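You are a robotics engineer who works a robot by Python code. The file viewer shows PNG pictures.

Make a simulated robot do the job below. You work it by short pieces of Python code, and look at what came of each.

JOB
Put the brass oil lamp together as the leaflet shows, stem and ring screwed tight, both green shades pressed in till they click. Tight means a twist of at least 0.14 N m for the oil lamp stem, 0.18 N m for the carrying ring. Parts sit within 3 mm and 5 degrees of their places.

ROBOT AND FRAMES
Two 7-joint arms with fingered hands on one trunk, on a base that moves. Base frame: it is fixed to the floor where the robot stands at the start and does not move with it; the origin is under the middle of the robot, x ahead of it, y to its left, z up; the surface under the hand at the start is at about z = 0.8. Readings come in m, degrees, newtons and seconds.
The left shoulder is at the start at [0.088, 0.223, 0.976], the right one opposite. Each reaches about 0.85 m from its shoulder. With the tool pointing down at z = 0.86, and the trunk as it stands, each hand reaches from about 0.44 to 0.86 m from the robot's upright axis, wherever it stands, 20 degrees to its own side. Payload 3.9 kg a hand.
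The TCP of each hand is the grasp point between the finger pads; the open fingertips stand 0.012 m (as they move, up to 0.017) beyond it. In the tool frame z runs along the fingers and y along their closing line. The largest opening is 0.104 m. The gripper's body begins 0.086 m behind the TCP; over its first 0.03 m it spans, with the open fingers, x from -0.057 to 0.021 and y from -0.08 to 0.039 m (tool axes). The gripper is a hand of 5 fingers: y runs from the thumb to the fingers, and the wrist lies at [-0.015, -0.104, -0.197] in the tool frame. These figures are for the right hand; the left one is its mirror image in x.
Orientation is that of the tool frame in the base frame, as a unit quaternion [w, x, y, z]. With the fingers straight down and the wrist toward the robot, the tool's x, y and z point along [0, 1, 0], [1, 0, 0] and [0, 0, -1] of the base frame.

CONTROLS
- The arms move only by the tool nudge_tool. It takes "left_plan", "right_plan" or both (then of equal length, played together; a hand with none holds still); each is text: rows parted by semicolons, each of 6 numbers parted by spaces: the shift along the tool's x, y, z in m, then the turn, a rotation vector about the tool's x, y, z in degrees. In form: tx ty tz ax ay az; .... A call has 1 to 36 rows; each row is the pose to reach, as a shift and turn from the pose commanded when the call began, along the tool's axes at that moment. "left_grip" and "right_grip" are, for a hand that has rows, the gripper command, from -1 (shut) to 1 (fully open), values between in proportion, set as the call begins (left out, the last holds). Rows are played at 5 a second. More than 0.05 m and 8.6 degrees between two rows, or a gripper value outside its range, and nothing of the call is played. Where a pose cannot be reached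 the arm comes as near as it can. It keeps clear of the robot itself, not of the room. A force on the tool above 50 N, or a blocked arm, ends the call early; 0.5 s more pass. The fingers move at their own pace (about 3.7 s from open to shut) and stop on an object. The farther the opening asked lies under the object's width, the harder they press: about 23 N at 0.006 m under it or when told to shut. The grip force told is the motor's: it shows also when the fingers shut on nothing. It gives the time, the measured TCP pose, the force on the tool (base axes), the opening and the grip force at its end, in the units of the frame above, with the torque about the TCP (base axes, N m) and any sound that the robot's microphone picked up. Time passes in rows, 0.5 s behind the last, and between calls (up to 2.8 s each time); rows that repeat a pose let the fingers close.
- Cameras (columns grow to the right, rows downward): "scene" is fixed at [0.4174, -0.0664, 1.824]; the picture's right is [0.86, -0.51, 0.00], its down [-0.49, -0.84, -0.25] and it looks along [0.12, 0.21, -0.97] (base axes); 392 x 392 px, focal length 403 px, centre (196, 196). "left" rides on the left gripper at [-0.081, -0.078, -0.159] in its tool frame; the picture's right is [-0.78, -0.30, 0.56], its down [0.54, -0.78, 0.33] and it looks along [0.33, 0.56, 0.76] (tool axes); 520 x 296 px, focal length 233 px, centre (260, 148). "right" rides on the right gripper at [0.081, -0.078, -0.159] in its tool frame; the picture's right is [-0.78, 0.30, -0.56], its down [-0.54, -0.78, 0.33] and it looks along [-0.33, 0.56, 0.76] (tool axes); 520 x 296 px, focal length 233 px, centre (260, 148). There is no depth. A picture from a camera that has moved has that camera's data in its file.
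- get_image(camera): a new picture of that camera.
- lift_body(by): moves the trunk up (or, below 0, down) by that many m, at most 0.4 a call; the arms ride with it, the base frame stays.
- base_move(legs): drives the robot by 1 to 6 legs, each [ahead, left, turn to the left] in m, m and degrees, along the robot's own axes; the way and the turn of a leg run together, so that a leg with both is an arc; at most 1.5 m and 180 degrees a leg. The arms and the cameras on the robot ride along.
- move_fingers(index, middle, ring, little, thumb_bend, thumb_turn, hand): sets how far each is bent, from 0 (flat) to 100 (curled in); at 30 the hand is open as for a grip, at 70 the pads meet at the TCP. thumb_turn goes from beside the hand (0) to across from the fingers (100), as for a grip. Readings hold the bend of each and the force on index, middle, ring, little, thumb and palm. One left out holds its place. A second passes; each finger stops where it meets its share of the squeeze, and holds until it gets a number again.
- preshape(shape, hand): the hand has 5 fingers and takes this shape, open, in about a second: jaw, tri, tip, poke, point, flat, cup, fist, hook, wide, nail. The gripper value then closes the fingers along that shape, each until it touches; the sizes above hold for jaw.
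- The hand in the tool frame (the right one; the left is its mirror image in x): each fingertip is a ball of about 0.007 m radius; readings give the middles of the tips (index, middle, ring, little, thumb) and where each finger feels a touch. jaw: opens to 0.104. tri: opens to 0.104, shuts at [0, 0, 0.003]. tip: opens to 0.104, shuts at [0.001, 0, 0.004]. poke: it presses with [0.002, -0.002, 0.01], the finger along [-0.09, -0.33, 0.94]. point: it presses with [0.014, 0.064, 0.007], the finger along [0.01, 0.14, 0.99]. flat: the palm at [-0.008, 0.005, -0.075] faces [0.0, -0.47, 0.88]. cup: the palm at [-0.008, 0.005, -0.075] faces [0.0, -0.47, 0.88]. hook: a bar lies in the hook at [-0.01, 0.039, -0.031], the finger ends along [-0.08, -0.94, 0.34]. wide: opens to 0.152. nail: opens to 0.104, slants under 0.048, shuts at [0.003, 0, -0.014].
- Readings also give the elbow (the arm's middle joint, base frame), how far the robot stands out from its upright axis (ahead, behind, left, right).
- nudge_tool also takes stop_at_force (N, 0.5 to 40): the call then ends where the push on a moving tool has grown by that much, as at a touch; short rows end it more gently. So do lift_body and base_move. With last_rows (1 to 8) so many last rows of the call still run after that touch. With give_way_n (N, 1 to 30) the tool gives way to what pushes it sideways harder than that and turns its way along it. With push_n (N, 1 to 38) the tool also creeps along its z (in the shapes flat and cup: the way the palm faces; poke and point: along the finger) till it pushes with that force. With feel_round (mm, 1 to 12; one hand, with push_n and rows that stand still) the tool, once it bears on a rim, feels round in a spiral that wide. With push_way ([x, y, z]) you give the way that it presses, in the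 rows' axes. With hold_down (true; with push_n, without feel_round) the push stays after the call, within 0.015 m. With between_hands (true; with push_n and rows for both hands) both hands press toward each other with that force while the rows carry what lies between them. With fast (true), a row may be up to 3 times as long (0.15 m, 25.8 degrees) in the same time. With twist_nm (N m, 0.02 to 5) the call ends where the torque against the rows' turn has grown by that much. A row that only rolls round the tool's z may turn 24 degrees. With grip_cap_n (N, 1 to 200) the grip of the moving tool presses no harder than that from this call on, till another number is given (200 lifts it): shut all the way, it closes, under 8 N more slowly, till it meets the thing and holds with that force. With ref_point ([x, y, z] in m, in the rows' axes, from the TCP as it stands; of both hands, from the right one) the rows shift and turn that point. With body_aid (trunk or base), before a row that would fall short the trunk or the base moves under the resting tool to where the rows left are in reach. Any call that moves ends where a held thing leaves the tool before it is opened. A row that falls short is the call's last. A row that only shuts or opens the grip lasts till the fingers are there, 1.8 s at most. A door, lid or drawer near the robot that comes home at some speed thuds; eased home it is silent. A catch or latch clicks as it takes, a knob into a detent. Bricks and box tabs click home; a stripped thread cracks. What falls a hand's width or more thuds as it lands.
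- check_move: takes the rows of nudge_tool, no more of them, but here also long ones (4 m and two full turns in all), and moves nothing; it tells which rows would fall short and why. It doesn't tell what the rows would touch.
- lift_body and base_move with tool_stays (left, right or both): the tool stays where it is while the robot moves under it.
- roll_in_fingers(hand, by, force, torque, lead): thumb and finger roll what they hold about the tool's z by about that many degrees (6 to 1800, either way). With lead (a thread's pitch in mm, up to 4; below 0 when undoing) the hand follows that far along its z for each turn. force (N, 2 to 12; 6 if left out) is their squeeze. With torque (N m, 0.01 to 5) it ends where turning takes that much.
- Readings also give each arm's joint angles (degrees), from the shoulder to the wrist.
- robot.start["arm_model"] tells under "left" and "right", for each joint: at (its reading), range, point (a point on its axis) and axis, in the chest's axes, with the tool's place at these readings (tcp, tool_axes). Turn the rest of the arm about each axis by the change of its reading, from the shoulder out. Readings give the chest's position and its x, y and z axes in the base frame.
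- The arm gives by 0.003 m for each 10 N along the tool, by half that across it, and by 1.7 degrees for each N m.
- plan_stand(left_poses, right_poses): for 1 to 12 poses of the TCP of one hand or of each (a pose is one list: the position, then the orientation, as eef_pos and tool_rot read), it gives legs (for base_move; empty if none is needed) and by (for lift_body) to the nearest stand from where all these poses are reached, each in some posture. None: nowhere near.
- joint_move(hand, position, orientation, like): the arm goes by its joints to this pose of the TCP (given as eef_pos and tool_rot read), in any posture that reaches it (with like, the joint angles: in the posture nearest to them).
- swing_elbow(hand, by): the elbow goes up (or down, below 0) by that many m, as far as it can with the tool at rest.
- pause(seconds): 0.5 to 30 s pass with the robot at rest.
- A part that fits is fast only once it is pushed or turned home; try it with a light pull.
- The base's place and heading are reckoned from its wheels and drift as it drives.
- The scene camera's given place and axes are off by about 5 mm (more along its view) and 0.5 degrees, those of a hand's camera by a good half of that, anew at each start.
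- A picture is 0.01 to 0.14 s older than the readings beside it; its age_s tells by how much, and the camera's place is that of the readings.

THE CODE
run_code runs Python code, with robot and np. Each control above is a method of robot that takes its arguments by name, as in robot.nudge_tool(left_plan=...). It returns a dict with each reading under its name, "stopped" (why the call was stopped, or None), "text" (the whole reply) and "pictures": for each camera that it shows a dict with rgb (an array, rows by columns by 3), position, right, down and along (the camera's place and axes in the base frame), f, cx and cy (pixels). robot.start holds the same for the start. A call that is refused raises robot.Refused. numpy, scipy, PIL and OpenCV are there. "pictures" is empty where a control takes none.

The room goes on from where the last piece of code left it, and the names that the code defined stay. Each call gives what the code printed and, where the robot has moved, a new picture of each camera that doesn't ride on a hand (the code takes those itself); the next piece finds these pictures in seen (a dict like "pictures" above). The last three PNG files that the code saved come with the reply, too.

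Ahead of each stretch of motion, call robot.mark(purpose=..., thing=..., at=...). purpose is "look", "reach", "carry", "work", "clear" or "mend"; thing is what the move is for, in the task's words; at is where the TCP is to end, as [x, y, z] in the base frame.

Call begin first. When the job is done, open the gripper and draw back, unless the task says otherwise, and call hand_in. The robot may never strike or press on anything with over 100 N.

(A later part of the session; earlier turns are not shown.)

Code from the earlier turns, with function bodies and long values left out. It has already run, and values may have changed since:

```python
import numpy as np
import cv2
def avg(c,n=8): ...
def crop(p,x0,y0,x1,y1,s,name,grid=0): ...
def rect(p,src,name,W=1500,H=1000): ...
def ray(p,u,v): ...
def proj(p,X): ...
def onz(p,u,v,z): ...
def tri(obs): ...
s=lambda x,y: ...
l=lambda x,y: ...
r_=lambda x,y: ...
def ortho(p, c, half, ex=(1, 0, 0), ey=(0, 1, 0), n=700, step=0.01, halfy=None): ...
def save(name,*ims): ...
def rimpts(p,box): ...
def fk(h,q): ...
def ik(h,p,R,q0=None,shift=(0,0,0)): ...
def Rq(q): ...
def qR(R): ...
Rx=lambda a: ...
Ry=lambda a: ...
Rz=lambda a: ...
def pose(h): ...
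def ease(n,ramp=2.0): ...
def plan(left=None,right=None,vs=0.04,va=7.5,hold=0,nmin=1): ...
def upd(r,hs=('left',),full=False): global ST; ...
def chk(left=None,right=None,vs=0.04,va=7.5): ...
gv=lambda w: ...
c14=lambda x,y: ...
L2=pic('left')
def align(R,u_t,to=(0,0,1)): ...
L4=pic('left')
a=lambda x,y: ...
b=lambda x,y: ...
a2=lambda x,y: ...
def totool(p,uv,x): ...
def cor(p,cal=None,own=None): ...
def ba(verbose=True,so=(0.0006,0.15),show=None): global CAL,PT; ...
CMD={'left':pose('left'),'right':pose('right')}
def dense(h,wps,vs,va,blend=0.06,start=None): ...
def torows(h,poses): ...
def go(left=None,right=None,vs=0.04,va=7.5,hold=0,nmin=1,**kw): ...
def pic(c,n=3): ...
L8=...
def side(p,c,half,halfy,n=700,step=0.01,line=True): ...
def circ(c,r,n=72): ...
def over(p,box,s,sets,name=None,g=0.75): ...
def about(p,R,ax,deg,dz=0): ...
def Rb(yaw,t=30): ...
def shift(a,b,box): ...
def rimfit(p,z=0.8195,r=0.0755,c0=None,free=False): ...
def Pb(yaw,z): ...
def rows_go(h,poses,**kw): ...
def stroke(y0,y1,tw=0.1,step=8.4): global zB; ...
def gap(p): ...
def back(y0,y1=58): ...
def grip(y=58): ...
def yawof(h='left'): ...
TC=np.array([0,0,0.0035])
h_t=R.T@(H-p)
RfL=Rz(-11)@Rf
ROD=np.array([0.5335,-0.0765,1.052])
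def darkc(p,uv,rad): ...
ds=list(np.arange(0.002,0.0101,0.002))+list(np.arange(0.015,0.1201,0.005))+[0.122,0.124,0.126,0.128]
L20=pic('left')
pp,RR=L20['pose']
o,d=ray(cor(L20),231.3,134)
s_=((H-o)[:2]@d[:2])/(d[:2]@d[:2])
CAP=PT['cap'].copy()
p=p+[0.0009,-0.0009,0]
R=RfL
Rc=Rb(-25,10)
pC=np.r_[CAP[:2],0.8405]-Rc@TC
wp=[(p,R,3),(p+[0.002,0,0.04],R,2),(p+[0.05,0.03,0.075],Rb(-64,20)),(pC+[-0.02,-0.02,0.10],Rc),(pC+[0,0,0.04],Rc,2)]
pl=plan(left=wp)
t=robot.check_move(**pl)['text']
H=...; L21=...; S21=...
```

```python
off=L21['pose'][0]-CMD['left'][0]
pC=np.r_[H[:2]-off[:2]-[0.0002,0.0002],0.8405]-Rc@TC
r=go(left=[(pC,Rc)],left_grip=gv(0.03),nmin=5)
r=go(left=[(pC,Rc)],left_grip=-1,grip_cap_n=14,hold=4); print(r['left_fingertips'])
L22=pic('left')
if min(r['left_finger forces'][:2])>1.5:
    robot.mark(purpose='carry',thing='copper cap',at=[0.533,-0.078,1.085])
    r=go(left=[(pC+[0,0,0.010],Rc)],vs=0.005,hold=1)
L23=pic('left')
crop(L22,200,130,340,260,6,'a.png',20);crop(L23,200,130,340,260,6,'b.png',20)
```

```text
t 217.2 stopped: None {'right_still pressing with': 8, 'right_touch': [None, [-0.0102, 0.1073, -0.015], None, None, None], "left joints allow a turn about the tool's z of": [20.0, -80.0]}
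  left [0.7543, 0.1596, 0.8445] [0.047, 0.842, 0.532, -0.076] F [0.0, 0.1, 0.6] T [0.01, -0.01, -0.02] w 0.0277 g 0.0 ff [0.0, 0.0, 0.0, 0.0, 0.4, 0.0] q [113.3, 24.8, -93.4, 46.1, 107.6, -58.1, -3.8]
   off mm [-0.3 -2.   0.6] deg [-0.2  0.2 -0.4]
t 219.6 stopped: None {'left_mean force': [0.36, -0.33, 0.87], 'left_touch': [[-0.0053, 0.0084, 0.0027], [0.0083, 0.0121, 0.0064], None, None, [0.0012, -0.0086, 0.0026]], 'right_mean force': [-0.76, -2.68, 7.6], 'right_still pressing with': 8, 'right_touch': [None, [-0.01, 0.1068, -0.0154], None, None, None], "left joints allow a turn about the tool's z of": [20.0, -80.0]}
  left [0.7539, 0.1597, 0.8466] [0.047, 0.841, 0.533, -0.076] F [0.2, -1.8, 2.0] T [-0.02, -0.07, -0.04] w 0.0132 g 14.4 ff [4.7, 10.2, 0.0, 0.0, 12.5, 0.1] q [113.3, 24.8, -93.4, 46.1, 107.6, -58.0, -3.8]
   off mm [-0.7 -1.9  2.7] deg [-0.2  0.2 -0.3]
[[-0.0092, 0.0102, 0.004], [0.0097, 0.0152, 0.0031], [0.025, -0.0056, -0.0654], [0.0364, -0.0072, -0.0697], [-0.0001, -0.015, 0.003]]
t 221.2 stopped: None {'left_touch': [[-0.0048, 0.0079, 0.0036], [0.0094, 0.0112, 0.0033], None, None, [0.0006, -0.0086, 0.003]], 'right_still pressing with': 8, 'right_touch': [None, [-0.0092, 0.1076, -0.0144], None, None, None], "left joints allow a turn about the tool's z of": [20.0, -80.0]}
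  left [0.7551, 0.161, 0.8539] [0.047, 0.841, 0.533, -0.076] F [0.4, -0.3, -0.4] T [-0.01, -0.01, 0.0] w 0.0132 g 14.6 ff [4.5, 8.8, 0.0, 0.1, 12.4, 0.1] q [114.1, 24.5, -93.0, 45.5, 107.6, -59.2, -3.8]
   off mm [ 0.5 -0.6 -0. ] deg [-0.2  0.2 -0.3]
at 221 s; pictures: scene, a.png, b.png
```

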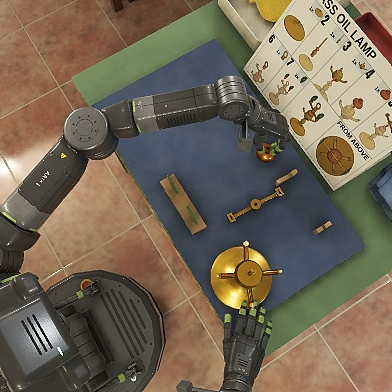

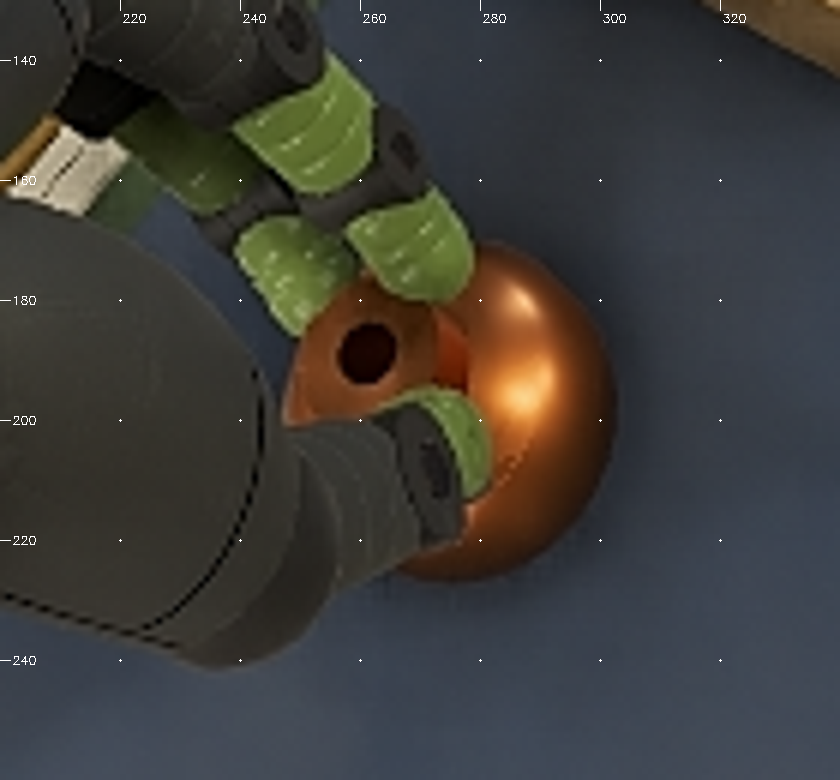

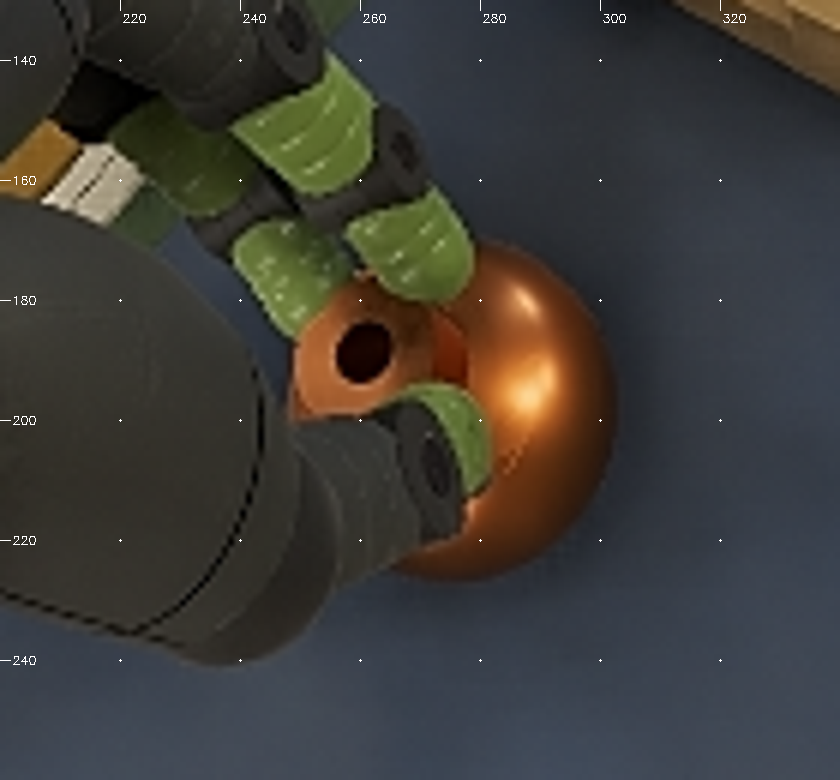

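```python
p,R=L22['pose']; c=darkc(L22,(261,189),8); H=onz(cor(L22),*c,0.8455); h_t=R.T@(H-p); u_t=R.T@[0,0,1.]; b_t=h_t-0.0325*u_t; print(c,p,H,h_t,b_t)
RcL=Rb(-70,10)
pI=np.array([0.5325,-0.0783,1.057])-RcL@b_t
robot.mark(purpose='carry',thing='copper cap',at=pI.tolist())
r=go(left=[(pC+[-0.02,-0.01,0.09],Rc),(pI+[0.05,0.06,0.012],Rb(-62,10)),(pI+[0,0,0.008],RcL),(pI,RcL,1)],vs=0.035,hold=2)
L24=pic('left'); S24=pic('scene',6)
p,R=L24['pose']; H=p+R@h_t; B=p+R@b_t
c=darkc(S24,proj(cor(S24),H),4.5); print('left',H,B,rimfit(L24,c0=ROD[:2]),'scene',onz(cor(S24),*c,H[2]),darkc(L24,(260.4,189),8))
over(S24,(225,235,295,305),14,[circ(H,0.011),circ(np.r_[0.5328,-0.0784,H[2]],0.0046,16)],'a.png',g=0.6)
over(L24,(220,140,400,296),7,[circ(np.r_[B[:2],0.983],0.0245),circ(np.r_[B[:2],0.8195],0.0762,200),circ(B,0.0255)],'b.png')
```

```text
[261.5693 188.6483] [0.7548 0.16   0.8462] [0.7582 0.1601 0.8455] [0.0016 0.003  0.0004] [0.0074 0.0029 0.0324]
t 225.1 stopped: None {'left_mean force': [0.22, 0.28, -0.76], 'left_touch': [[-0.0051, 0.0082, 0.0027], [0.0065, 0.0121, 0.0037], None, None, [0.0015, -0.0097, 0.0033]], 'right_mean force': [0.11, -2.02, 8.39], 'right_still pressing with': 8, 'right_touch': [[0.0121, 0.097, -0.017], [-0.0091, 0.1058, -0.0148], None, None, None], "left joints allow a turn about the tool's z of": [40.0, -110.0]}
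  left [0.5297, -0.075, 1.0913] [0.015, 0.981, 0.171, -0.087] F [0.7, 0.4, -0.5] T [-0.05, 0.0, 0.0] w 0.0123 g 13.9 ff [6.3, 11.0, 0.0, 0.0, 13.5, 0.1] q [135.8, 8.2, -80.0, 56.1, 125.9, -82.6, -8.6]
   off mm [-0.3  1.1  1.1] deg [-0.   0.1 -0.2]
left [ 0.5313 -0.0765  1.0914] [ 0.5314 -0.0765  1.0589] (array([ 0.532 , -0.0752,  0.076 ]), 68, np.float64(0.0006583199031908822)) scene [ 0.5327 -0.078   1.0914] [260.9957 189.3269]
at 225 s; pictures: scene, a.png, b.png
```

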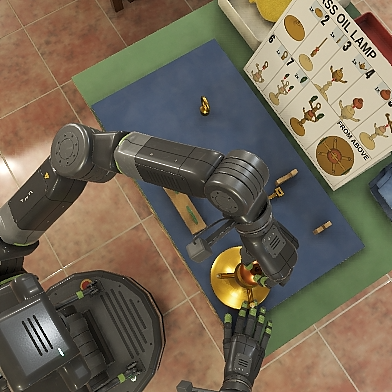

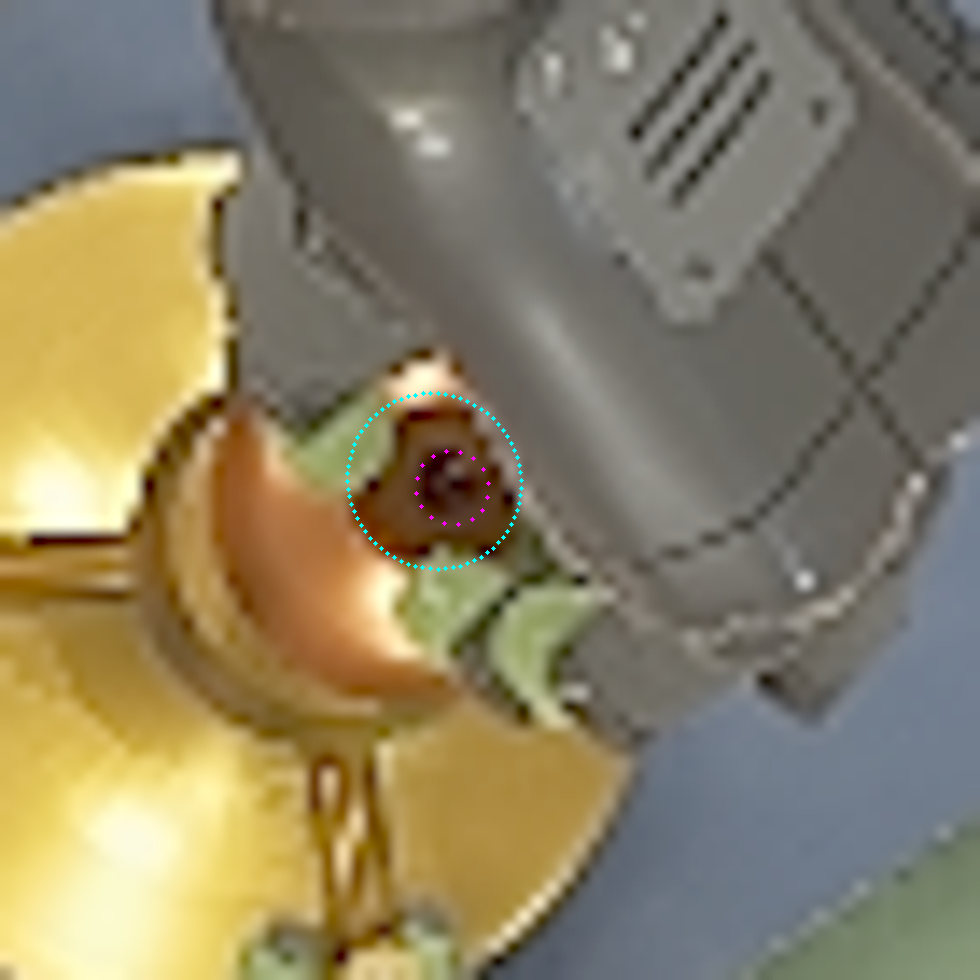

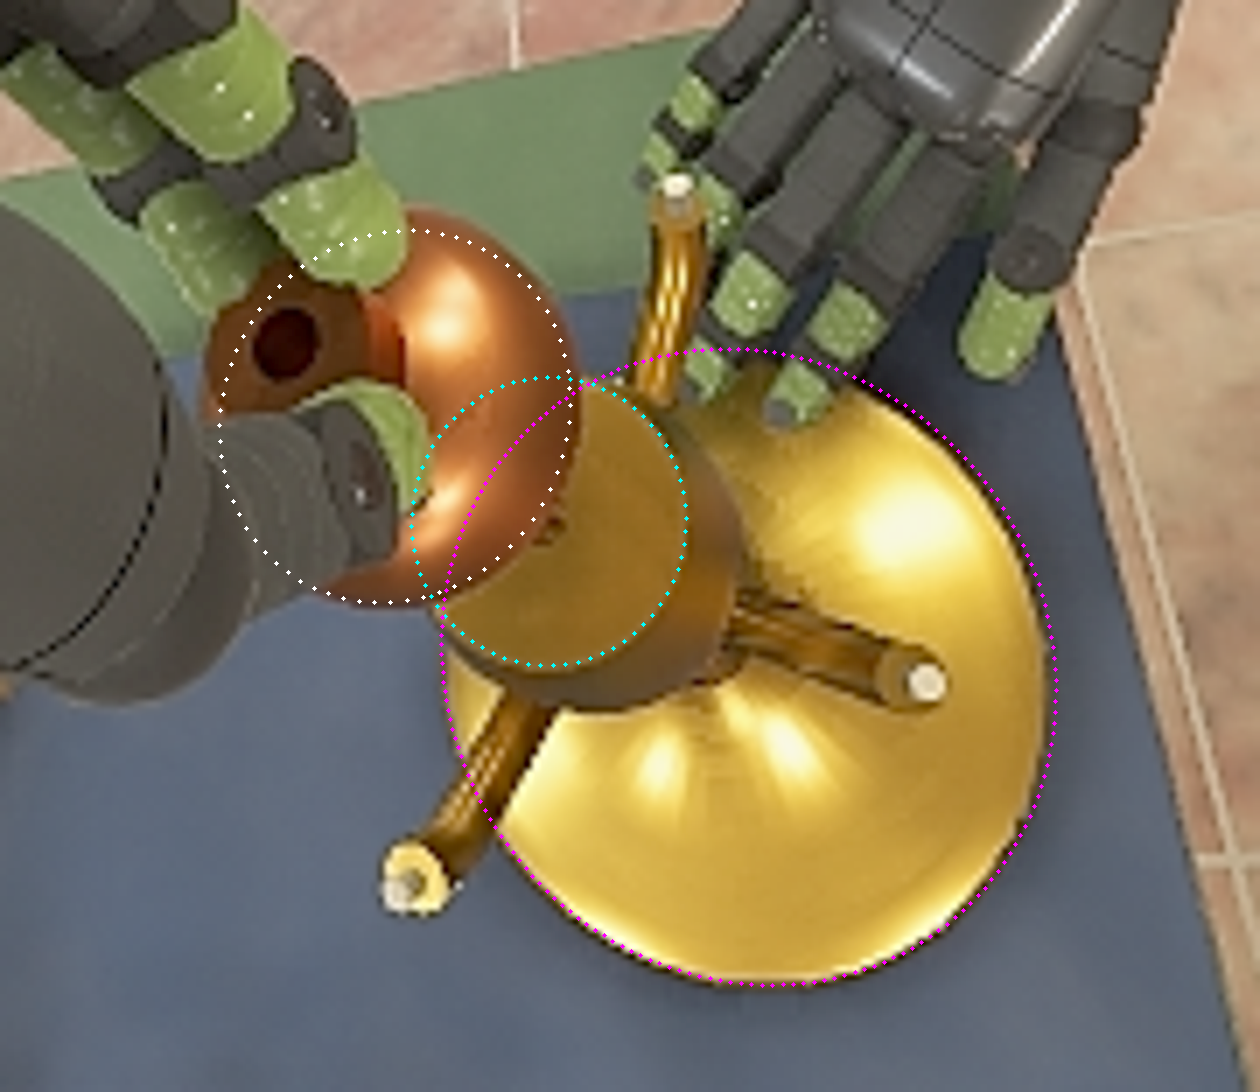

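```python
p,R=CMD['left']; p=p+[0.0002,0.0003,0]; pL=p.copy()
robot.mark(purpose='carry',thing='copper cap',at=(p-[0,0,0.075]).tolist())
ds=[0.003,0.005,0.007,0.009,0.012]+list(np.arange(0.016,0.0711,0.005))+[0.073,0.075,0.077,0.079]
r=rows_go('left',[(p-[0,0,d],R) for d in ds],stop_at_force=4)
L25=pic('left'); pp,RR=L25['pose']; print(pp+RR@h_t,len(ds))
crop(L25,200,120,400,296,6,'a.png',10)
```

```text
t 226.9 stopped: stopped in row 6 (left hand): the force on the tool changed by as much as was asked; the commanded pose now lies on the row's line, as far along as the tool got {'left_touch': [[-0.0048, 0.0077, 0.0029], [0.0061, 0.0124, 0.004], None, None, [0.0016, -0.0086, 0.0039]], 'right_still pressing with': 8, 'right_touch': [None, [-0.0098, 0.107, -0.0152], None, None, None], "left joints allow a turn about the tool's z of": [40.0, -110.0], 'stopped in row 6 (left hand)': "the force on the tool changed by as much as was asked; the commanded pose now lies on the row's line, as far along as the tool got"}
  left [0.5289, -0.0745, 1.0817] [0.015, 0.981, 0.171, -0.087] F [1.2, -0.6, -0.1] T [0.01, 0.0, 0.01] w 0.0124 g 14.1 ff [6.2, 11.9, 0.0, 0.0, 13.5, 0.1] q [134.8, 8.9, -79.9, 58.0, 125.1, -81.6, -8.1]
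   off mm [-1.3  1.3 70.5] yaw -70.2
[ 0.5317 -0.0763  1.082 ] 21
at 227 s; pictures: scene, a.png
```

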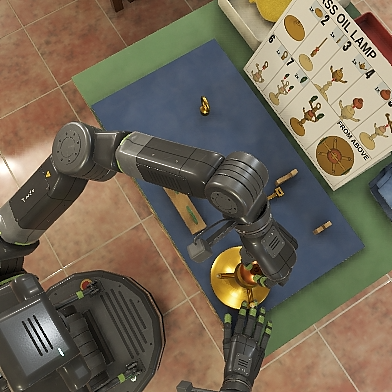

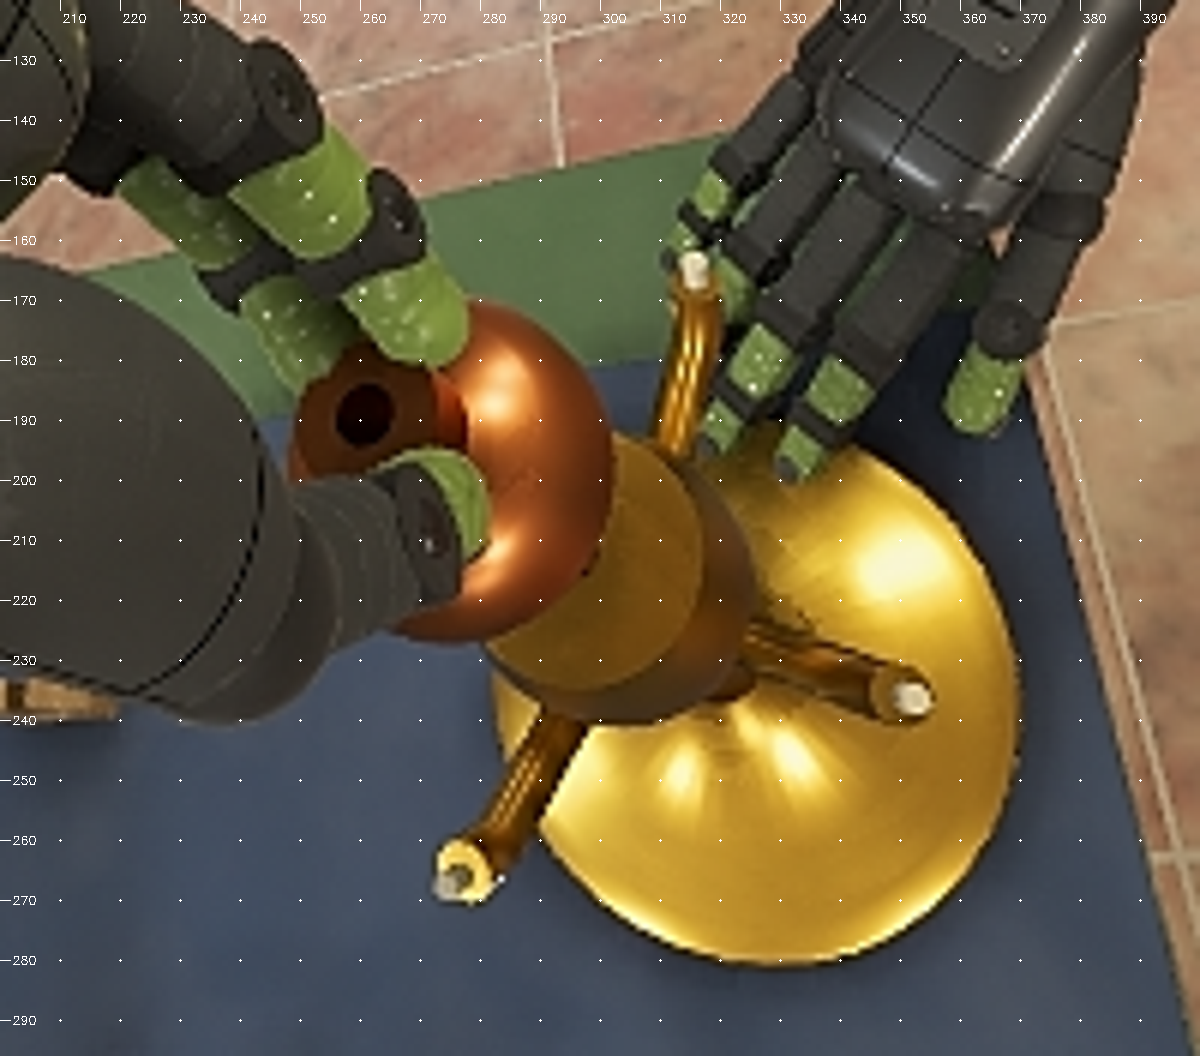

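```python
S25=pic('scene',8)
p,R=L25['pose']; H=p+R@h_t; B=p+R@b_t
c=darkc(S25,proj(cor(S25),H),4.5); print('left',H,B,rimfit(L25,c0=ROD[:2]),'scene',onz(cor(S25),*c,H[2]),darkc(L25,(260.4,189),8))
def edge(p,box):
    x0,y0,x1,y1=box; g=cv2.resize(p['rgb'][y0:y1,x0:x1].astype(np.float32),None,fx=10,fy=10,interpolation=cv2.INTER_CUBIC)
    return ((g[...,0]-1.7*g[...,1])>2).astype(np.uint8)
box=(240,160,320,240)
a1=over(L22,box,10,[]);a2_=over(L25,box,10,[])
cs,_=cv2.findContours(edge(L22,box),cv2.RETR_EXTERNAL,cv2.CHAIN_APPROX_NONE)
for im in (a1,a2_):
    for pt in max(cs,key=cv2.contourArea)[::8,0]: cv2.circle(im,tuple(int(v) for v in pt),1,(0,255,255),-1)
save('a.png',a1,a2_)
save('b.png',ortho(S25,np.r_[0.532,-0.0783,1.05],0.04,n=700),ortho(S21,np.r_[0.532,-0.0783,1.052],0.04,n=700))
```

```text
left [ 0.5317 -0.0763  1.082 ] [ 0.5318 -0.0763  1.0495] (array([ 0.5316, -0.0754,  0.0763]), 68, np.float64(0.0007183921236819797)) scene [ 0.5326 -0.0801  1.082 ] [260.9    189.3682]
at 227 s; pictures: a.png, b.png
```

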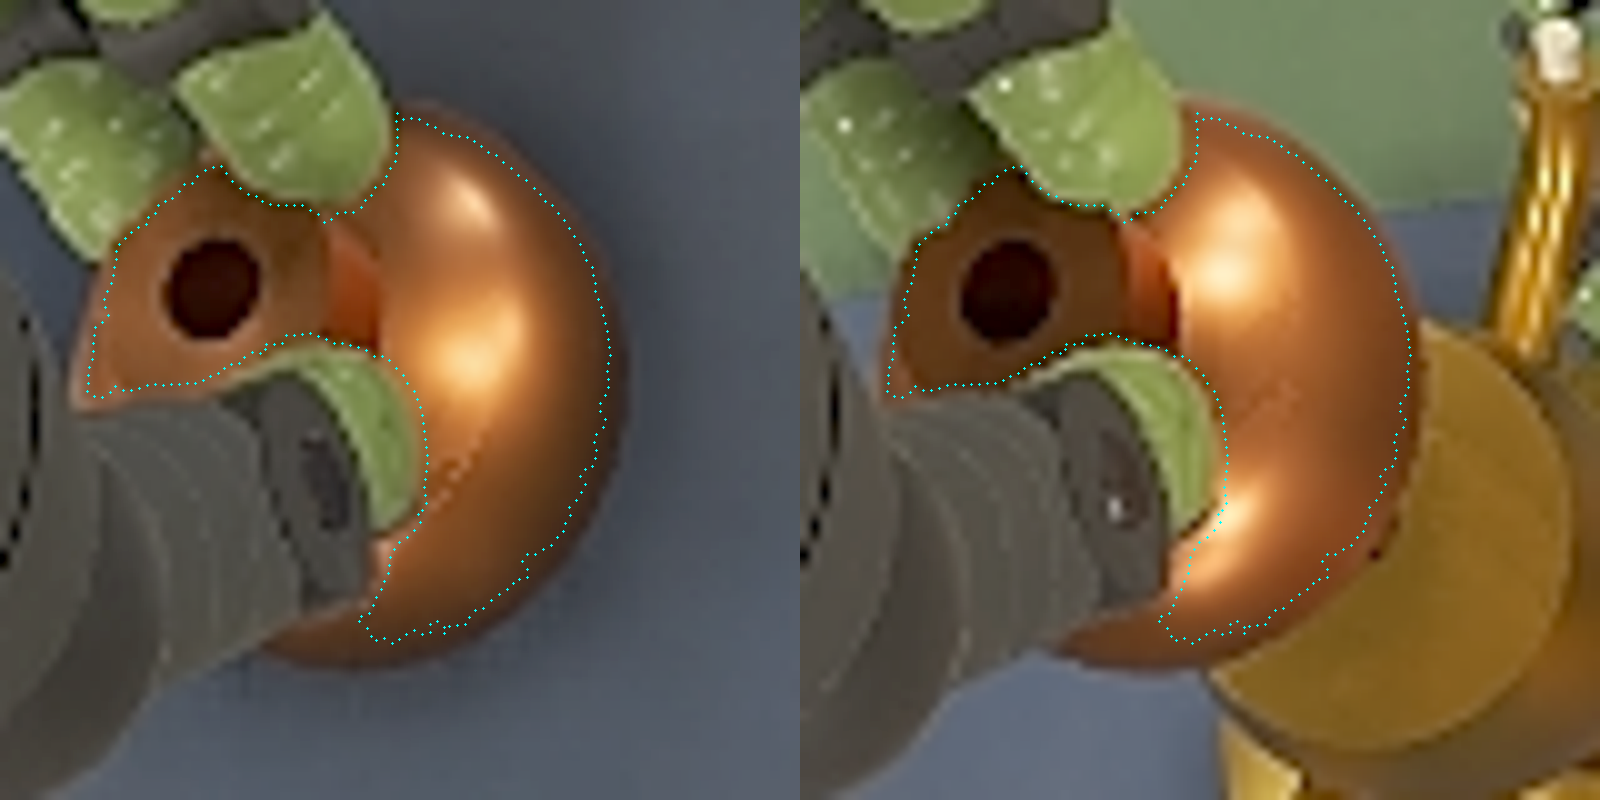

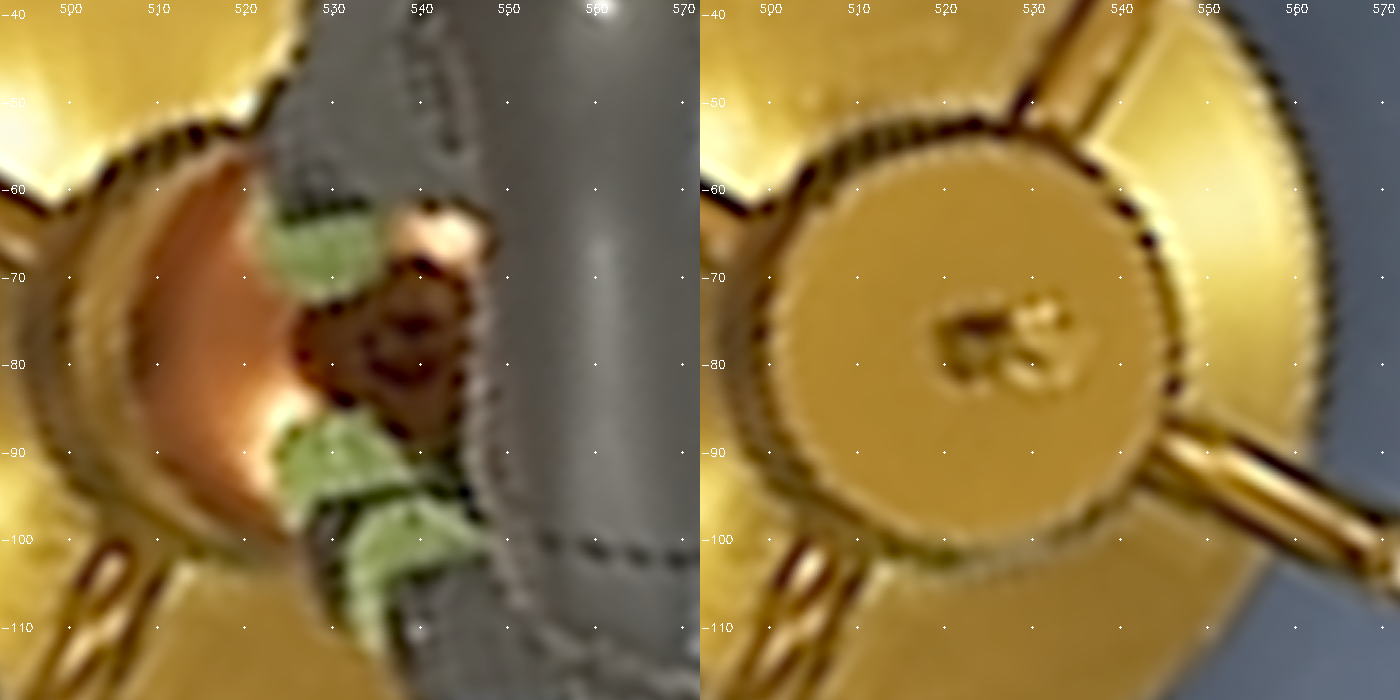

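```python
# commanded pose lies on the row's line, as far as the tool got
p=pL-[0,0,0.0092]; R=RcL; CMD['left']=(p,R)
p=p+[0.0003,-0.0011,0]; pL=p.copy()
ds=[0,0.002,0.004]+list(np.arange(0.008,0.0631,0.005))+[0.065,0.067,0.069,0.071]
r=rows_go('left',[(p-[0,0,d],R) for d in ds],stop_at_force=5)
L25=pic('left'); pp,RR=L25['pose']; print(pp+RR@h_t,len(ds))
crop(L25,200,120,400,296,6,'a.png',10)
```

```text
t 228.9 stopped: stopped in row 8 (left hand): the force on the tool changed by as much as was asked; the commanded pose now lies on the row's line, as far along as the tool got {'left_touch': [[-0.0048, 0.0078, 0.0032], [0.0082, 0.0105, 0.0049], None, None, [0.0015, -0.0091, 0.0036]], 'right_still pressing with': 8, 'right_touch': [None, [-0.0104, 0.1062, -0.0153], None, None, None], "left joints allow a turn about the tool's z of": [40.0, -110.0], 'stopped in row 8 (left hand)': "the force on the tool changed by as much as was asked; the commanded pose now lies on the row's line, as far along as the tool got"}
  left [0.5286, -0.0766, 1.0687] [0.016, 0.981, 0.171, -0.086] F [0.9, -0.2, 1.8] T [0.03, -0.02, -0.03] w 0.0123 g 14.3 ff [5.0, 12.0, 0.1, 0.0, 13.0, 0.1] q [133.3, 9.9, -79.6, 60.9, 123.8, -80.1, -7.1]
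   off mm [-1.9  0.3 58.7] yaw -70.2
[ 0.5315 -0.0787  1.0689] 19
at 229 s; pictures: scene, a.png
```

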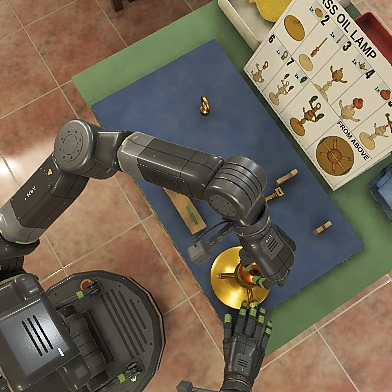

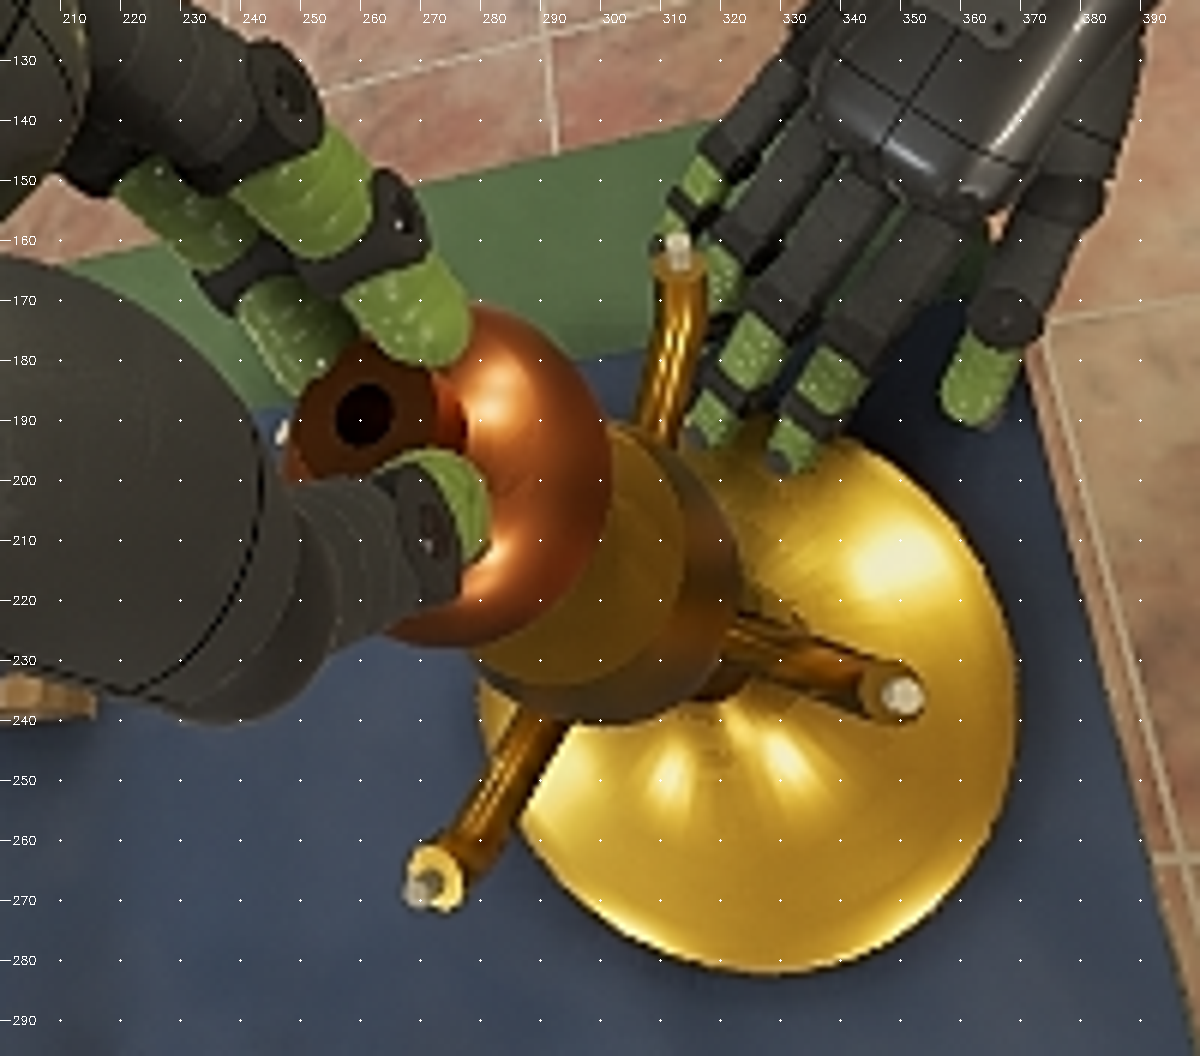

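```python
p=pL-[0,0,0.0131]; R=RcL; CMD['left']=(p,R)
p=p+[0.0013,0.0002,0]; pL=p.copy()
ds=[-0.0005,0.0015,0.004]+list(np.arange(0.008,0.0491,0.005))+[0.051,0.053,0.055,0.057,0.059]
r=rows_go('left',[(p-[0,0,d],R) for d in ds],stop_at_force=5)
L25=pic('left'); pp,RR=L25['pose']; print(pp+RR@h_t,len(ds))
crop(L25,200,120,400,296,6,'a.png',10)
```

```text
t 233.0 stopped: stopped in row 17 (left hand): the force on the tool changed by as much as was asked; the commanded pose now lies on the row's line, as far along as the tool got {'left_touch': [[-0.004, 0.0084, 0.0033], [0.0077, 0.0109, 0.0052], None, None, [0.0015, -0.0097, 0.003]], 'right_still pressing with': 8, 'right_touch': [[0.0129, 0.0985, -0.0181], [-0.0103, 0.107, -0.0158], None, None, None], "left joints allow a turn about the tool's z of": [60.0, -120.0], 'stopped in row 17 (left hand)': "the force on the tool changed by as much as was asked; the commanded pose now lies on the row's line, as far along as the tool got"}
  left [0.5301, -0.0758, 1.0143] [0.019, 0.981, 0.17, -0.086] F [-0.8, 0.0, 0.4] T [0.01, -0.03, -0.01] w 0.0121 g 13.8 ff [5.1, 11.7, 0.0, 0.0, 13.6, 0.0] q [128.3, 13.5, -81.7, 70.2, 120.8, -73.4, -5.4]
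   off mm [-1.7  0.9  5.4] yaw -70.3
[ 0.5323 -0.0782  1.0142] 17
at 233 s; pictures: scene, a.png
```

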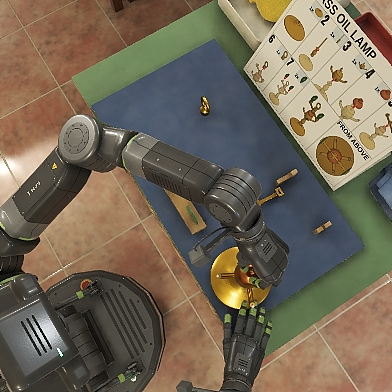

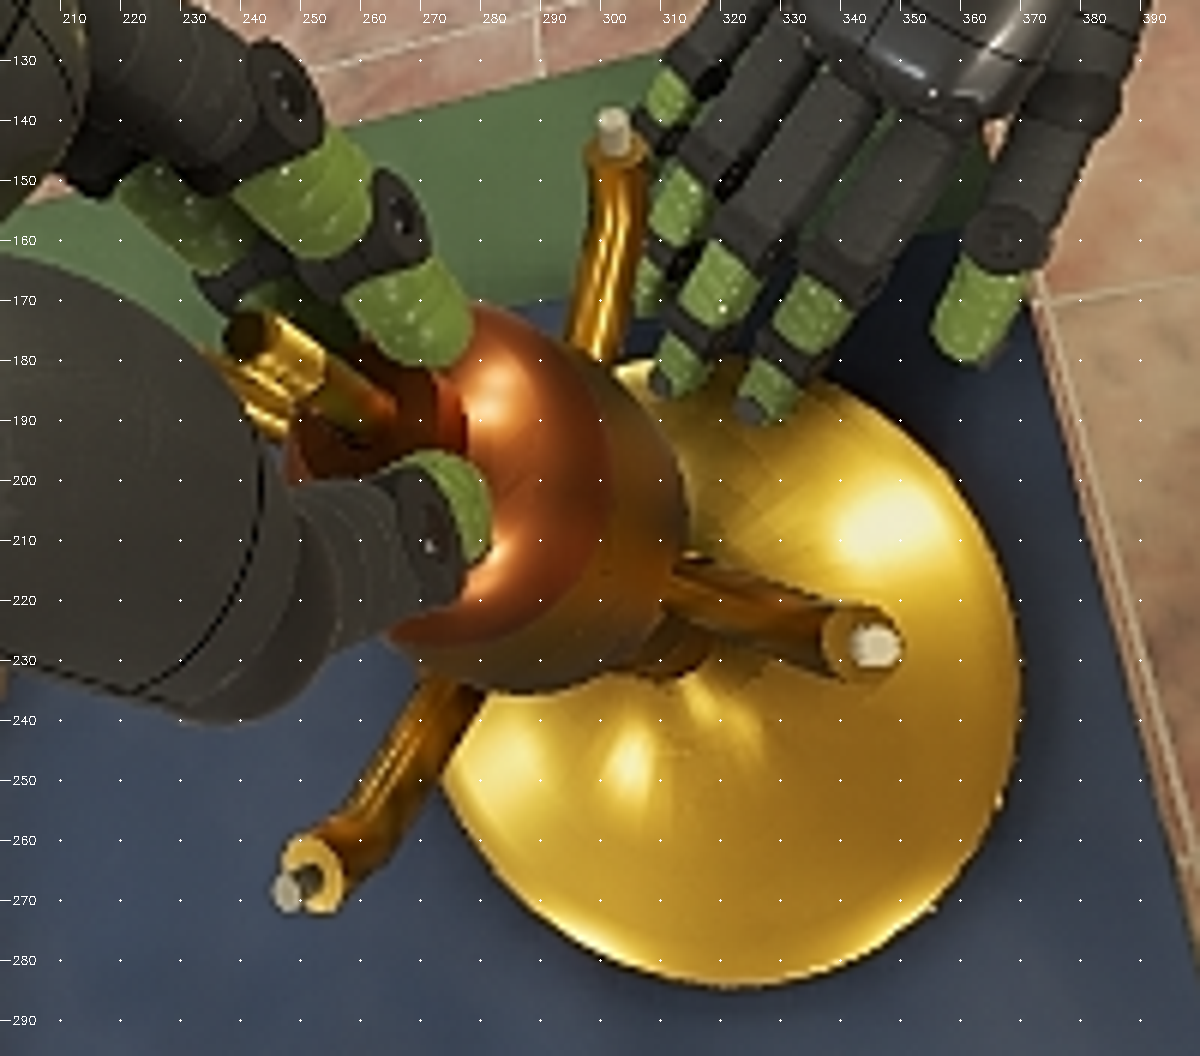

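```python
p=pL-[0,0,0.0545]; R=RcL; CMD['left']=(p,R)
BAR=PT['bar'].copy(); Rr=Rb(-78,8)
pB=np.r_[BAR[:2],0.8295]-Rr@TC
wp=[(p,R,2.5),(p+[0,0,0.058],R,2),(np.r_[pB[:2]-[0.015,0.015],1.04],Rr),(pB+[0,0,0.04],Rr)]
pl=plan(left=wp); t=robot.check_move(**pl)['text']; print(t)
if 'every row is in reach' in t:
    robot.mark(purpose='reach',thing='shade bar',at=pB.tolist())
    r=go(left=wp,left_grip=gv(0.036),hold=1)
    L26=pic('left'); S26=pic('scene',6)
    over(L26,(180,120,400,290),6,[circ(BAR,0.013),[PT['slotN'],PT['slotF']]],'a.png')
    c=darkc(L26,proj(cor(L26),BAR),8); H=onz(cor(L26),*c,0.8355); print(c,H,L26['pose'][0]-CMD['left'][0])
    fs=rimfit(S26,c0=ROD[:2]); print(fs)
    save('b.png',ortho(S26,np.r_[fs[0][:2],0.983],0.09,n=900))
```

```text
every row is in reach
left fingertips at the last pose, as now bent (base frame): [[0.65, 0.043, 0.871], [0.668, 0.042, 0.87], [0.689, 0.066, 0.935], [0.701, 0.071, 0.939], [0.653, 0.069, 0.871]]
t 237.7 stopped: None {'right_still pressing with': 8, 'right_touch': [None, [-0.0095, 0.1072, -0.0146], None, None, None], "left joints allow a turn about the tool's z of": [10.0, -160.0]}
  left [0.6577, 0.0566, 0.8727] [0.009, 0.992, 0.1, -0.07] F [0.3, 0.5, -0.4] T [0.02, 0.04, 0.01] w 0.0368 g 0.0 ff [0.1, 0.1, 0.0, 0.0, 0.1, 0.0] q [111.7, 16.3, -80.8, 45.4, 118.8, -81.4, -45.7]
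   off mm [ 0.4  1.  -0.3] deg [-0.2  0.  -0.5]
[281.8882 202.4563] [0.6571 0.0575 0.8355] [0.0006 0.0003 0.0005]
(array([ 0.5318, -0.0778,  0.0762]), 85, np.float64(0.000652032362633615))
at 238 s; pictures: scene, a.png, b.png
```

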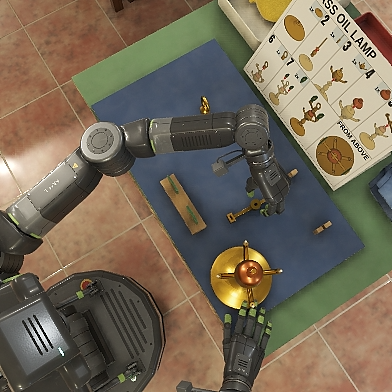

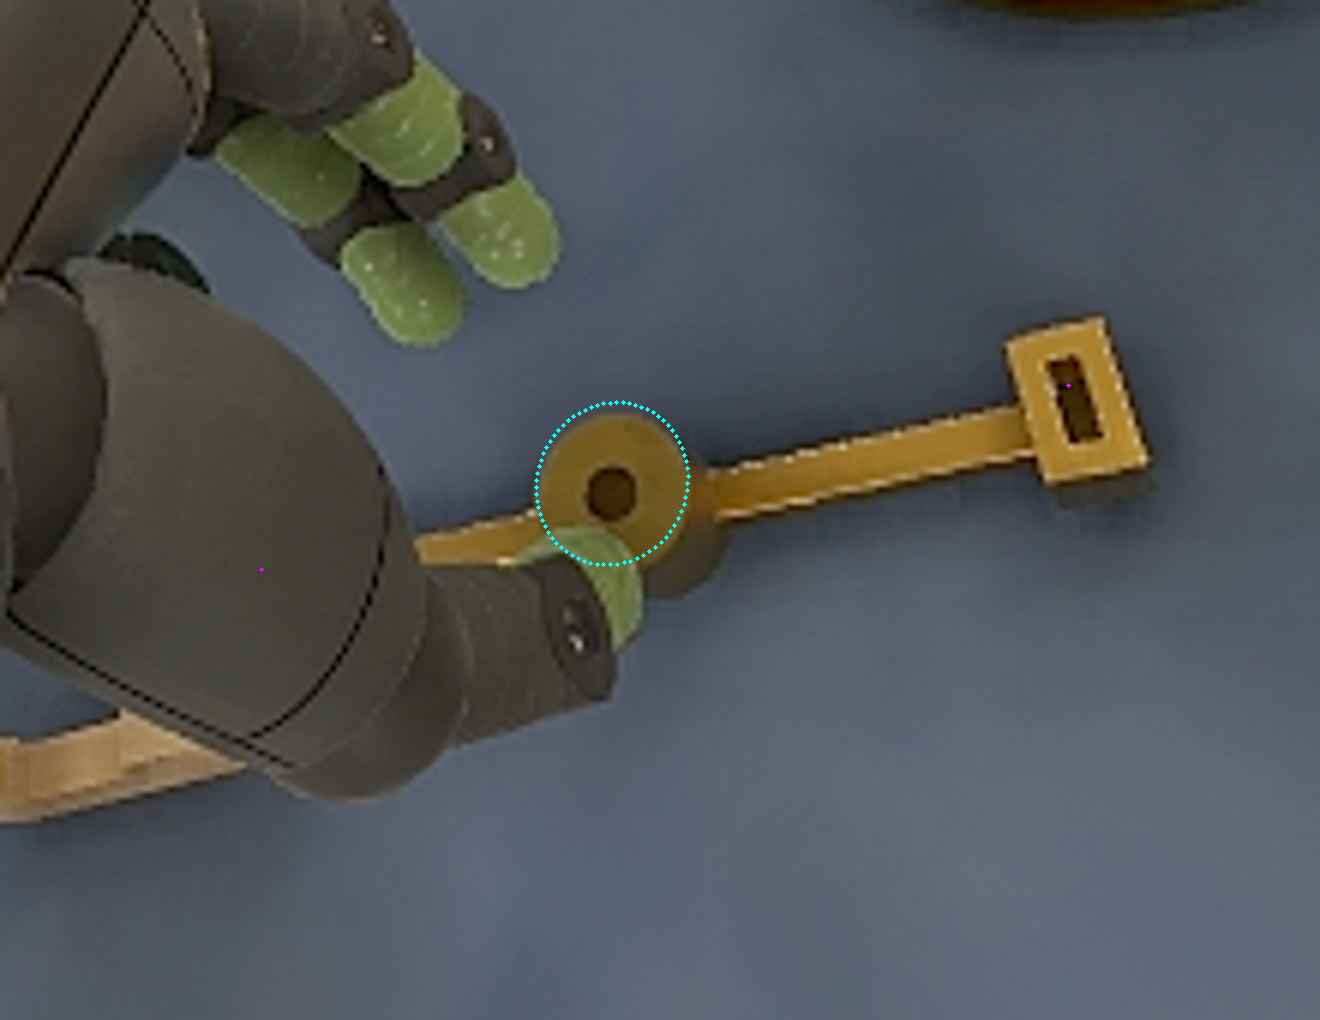

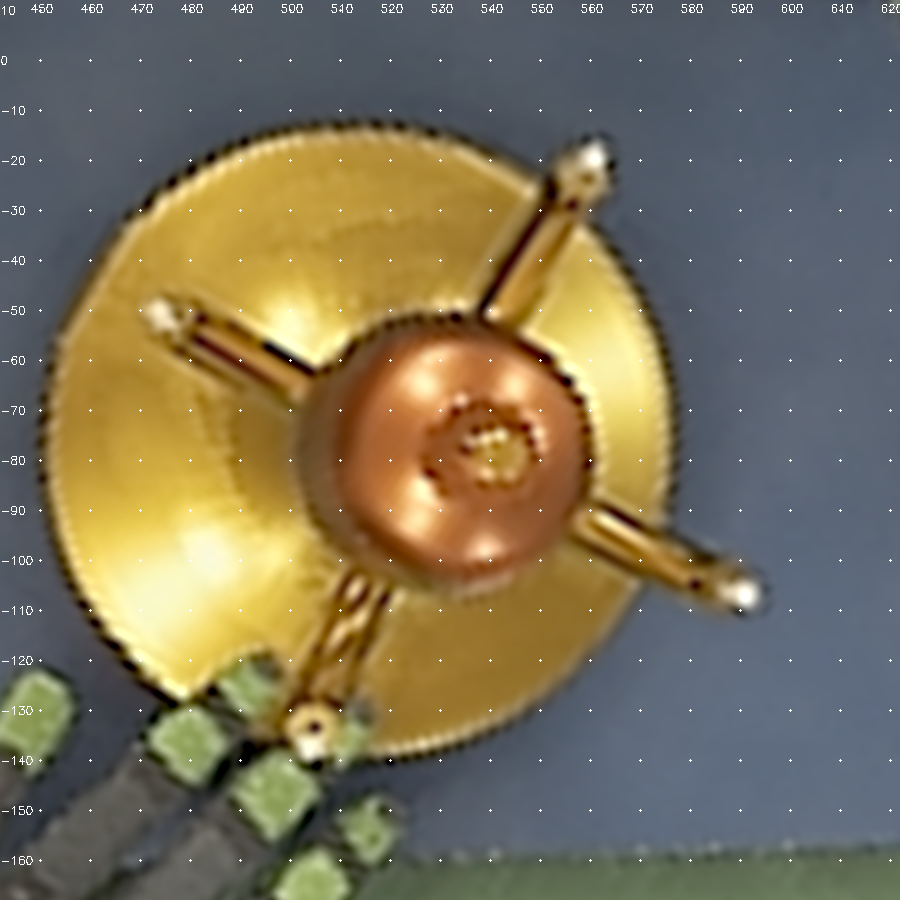

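```python
off=L26['pose'][0]-CMD['left'][0]
pB=np.r_[H[:2]-off[:2],0.8275]-Rr@(TC+[0,0.0015,0])
r=go(left=[(pB,Rr)],vs=0.02)
r=go(left=[(pB,Rr)],left_grip=-1,grip_cap_n=16,hold=4); print(r['left_fingertips'])
L27=pic('left')
if min(r['left_finger forces'][:2])>1.5:
    robot.mark(purpose='carry',thing='shade bar',at=[0.533,-0.078,1.075])
    r=go(left=[(pB+[0,0,0.012],Rr)],vs=0.006,hold=1)
L28=pic('left')
crop(L27,220,130,400,250,6,'a.png',10);crop(L28,220,130,400,250,6,'b.png',10)
```

```text
t 239.1 stopped: None {'right_still pressing with': 8, 'right_touch': [None, [-0.0082, 0.1062, -0.0152], None, None, None], "left joints allow a turn about the tool's z of": [20.0, -160.0]}
  left [0.6556, 0.0578, 0.8318] [0.009, 0.992, 0.1, -0.071] F [0.1, -0.1, -0.3] T [0.01, -0.02, 0.0] w 0.0368 g 0.1 ff [0.1, 0.0, 0.1, 0.0, 0.1, 0.1] q [107.9, 18.0, -82.6, 48.6, 118.7, -77.3, -46.9]
   off mm [-1.1 -1.   0.8] deg [-0.2  0.2 -0.5]
t 241.2 stopped: None {'left_mean force': [0.12, -0.22, 0.08], 'left_touch': [[-0.0061, 0.0094, 0.0028], [0.0066, 0.011, 0.0047], None, None, [-0.0001, -0.0142, 0.0029]], 'right_mean force': [-0.44, -2.22, 8.03], 'right_still pressing with': 8, 'right_touch': [None, [-0.0098, 0.1073, -0.0147], None, None, None], "left joints allow a turn about the tool's z of": [20.0, -160.0]}
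  left [0.6556, 0.0579, 0.8319] [0.009, 0.992, 0.1, -0.07] F [0.7, 0.3, 0.3] T [0.02, 0.0, -0.01] w 0.0189 g 11.4 ff [4.5, 5.5, 0.0, 0.0, 9.4, 0.0] q [107.9, 18.1, -82.6, 48.6, 118.7, -77.2, -46.9]
   off mm [-1.1 -0.9  0.9] deg [-0.2  0.  -0.5]
[[-0.0089, 0.0132, 0.0039], [0.0086, 0.0154, 0.0043], [0.025, -0.0078, -0.0631], [0.0364, -0.008, -0.0692], [0.0004, -0.0196, 0.0028]]
t 242.5 stopped: None {'left_touch': [[-0.0061, 0.0096, 0.0034], [0.0074, 0.0109, 0.0043], None, None, [-0.0011, -0.013, 0.0034]], 'right_still pressing with': 8, 'right_touch': [None, [-0.01, 0.1072, -0.0145], None, None, None], "left joints allow a turn about the tool's z of": [20.0, -160.0]}
  left [0.6563, 0.0585, 0.843] [0.009, 0.992, 0.1, -0.07] F [0.3, 0.1, -2.3] T [0.0, -0.02, 0.01] w 0.0179 g 15.8 ff [5.8, 7.1, 0.1, 0.0, 12.7, 0.0] q [108.9, 17.8, -82.1, 48.0, 118.7, -78.4, -46.5]
   off mm [-0.4 -0.3  0. ] deg [-0.2  0.  -0.5]
at 243 s; pictures: scene, a.png, b.png
```

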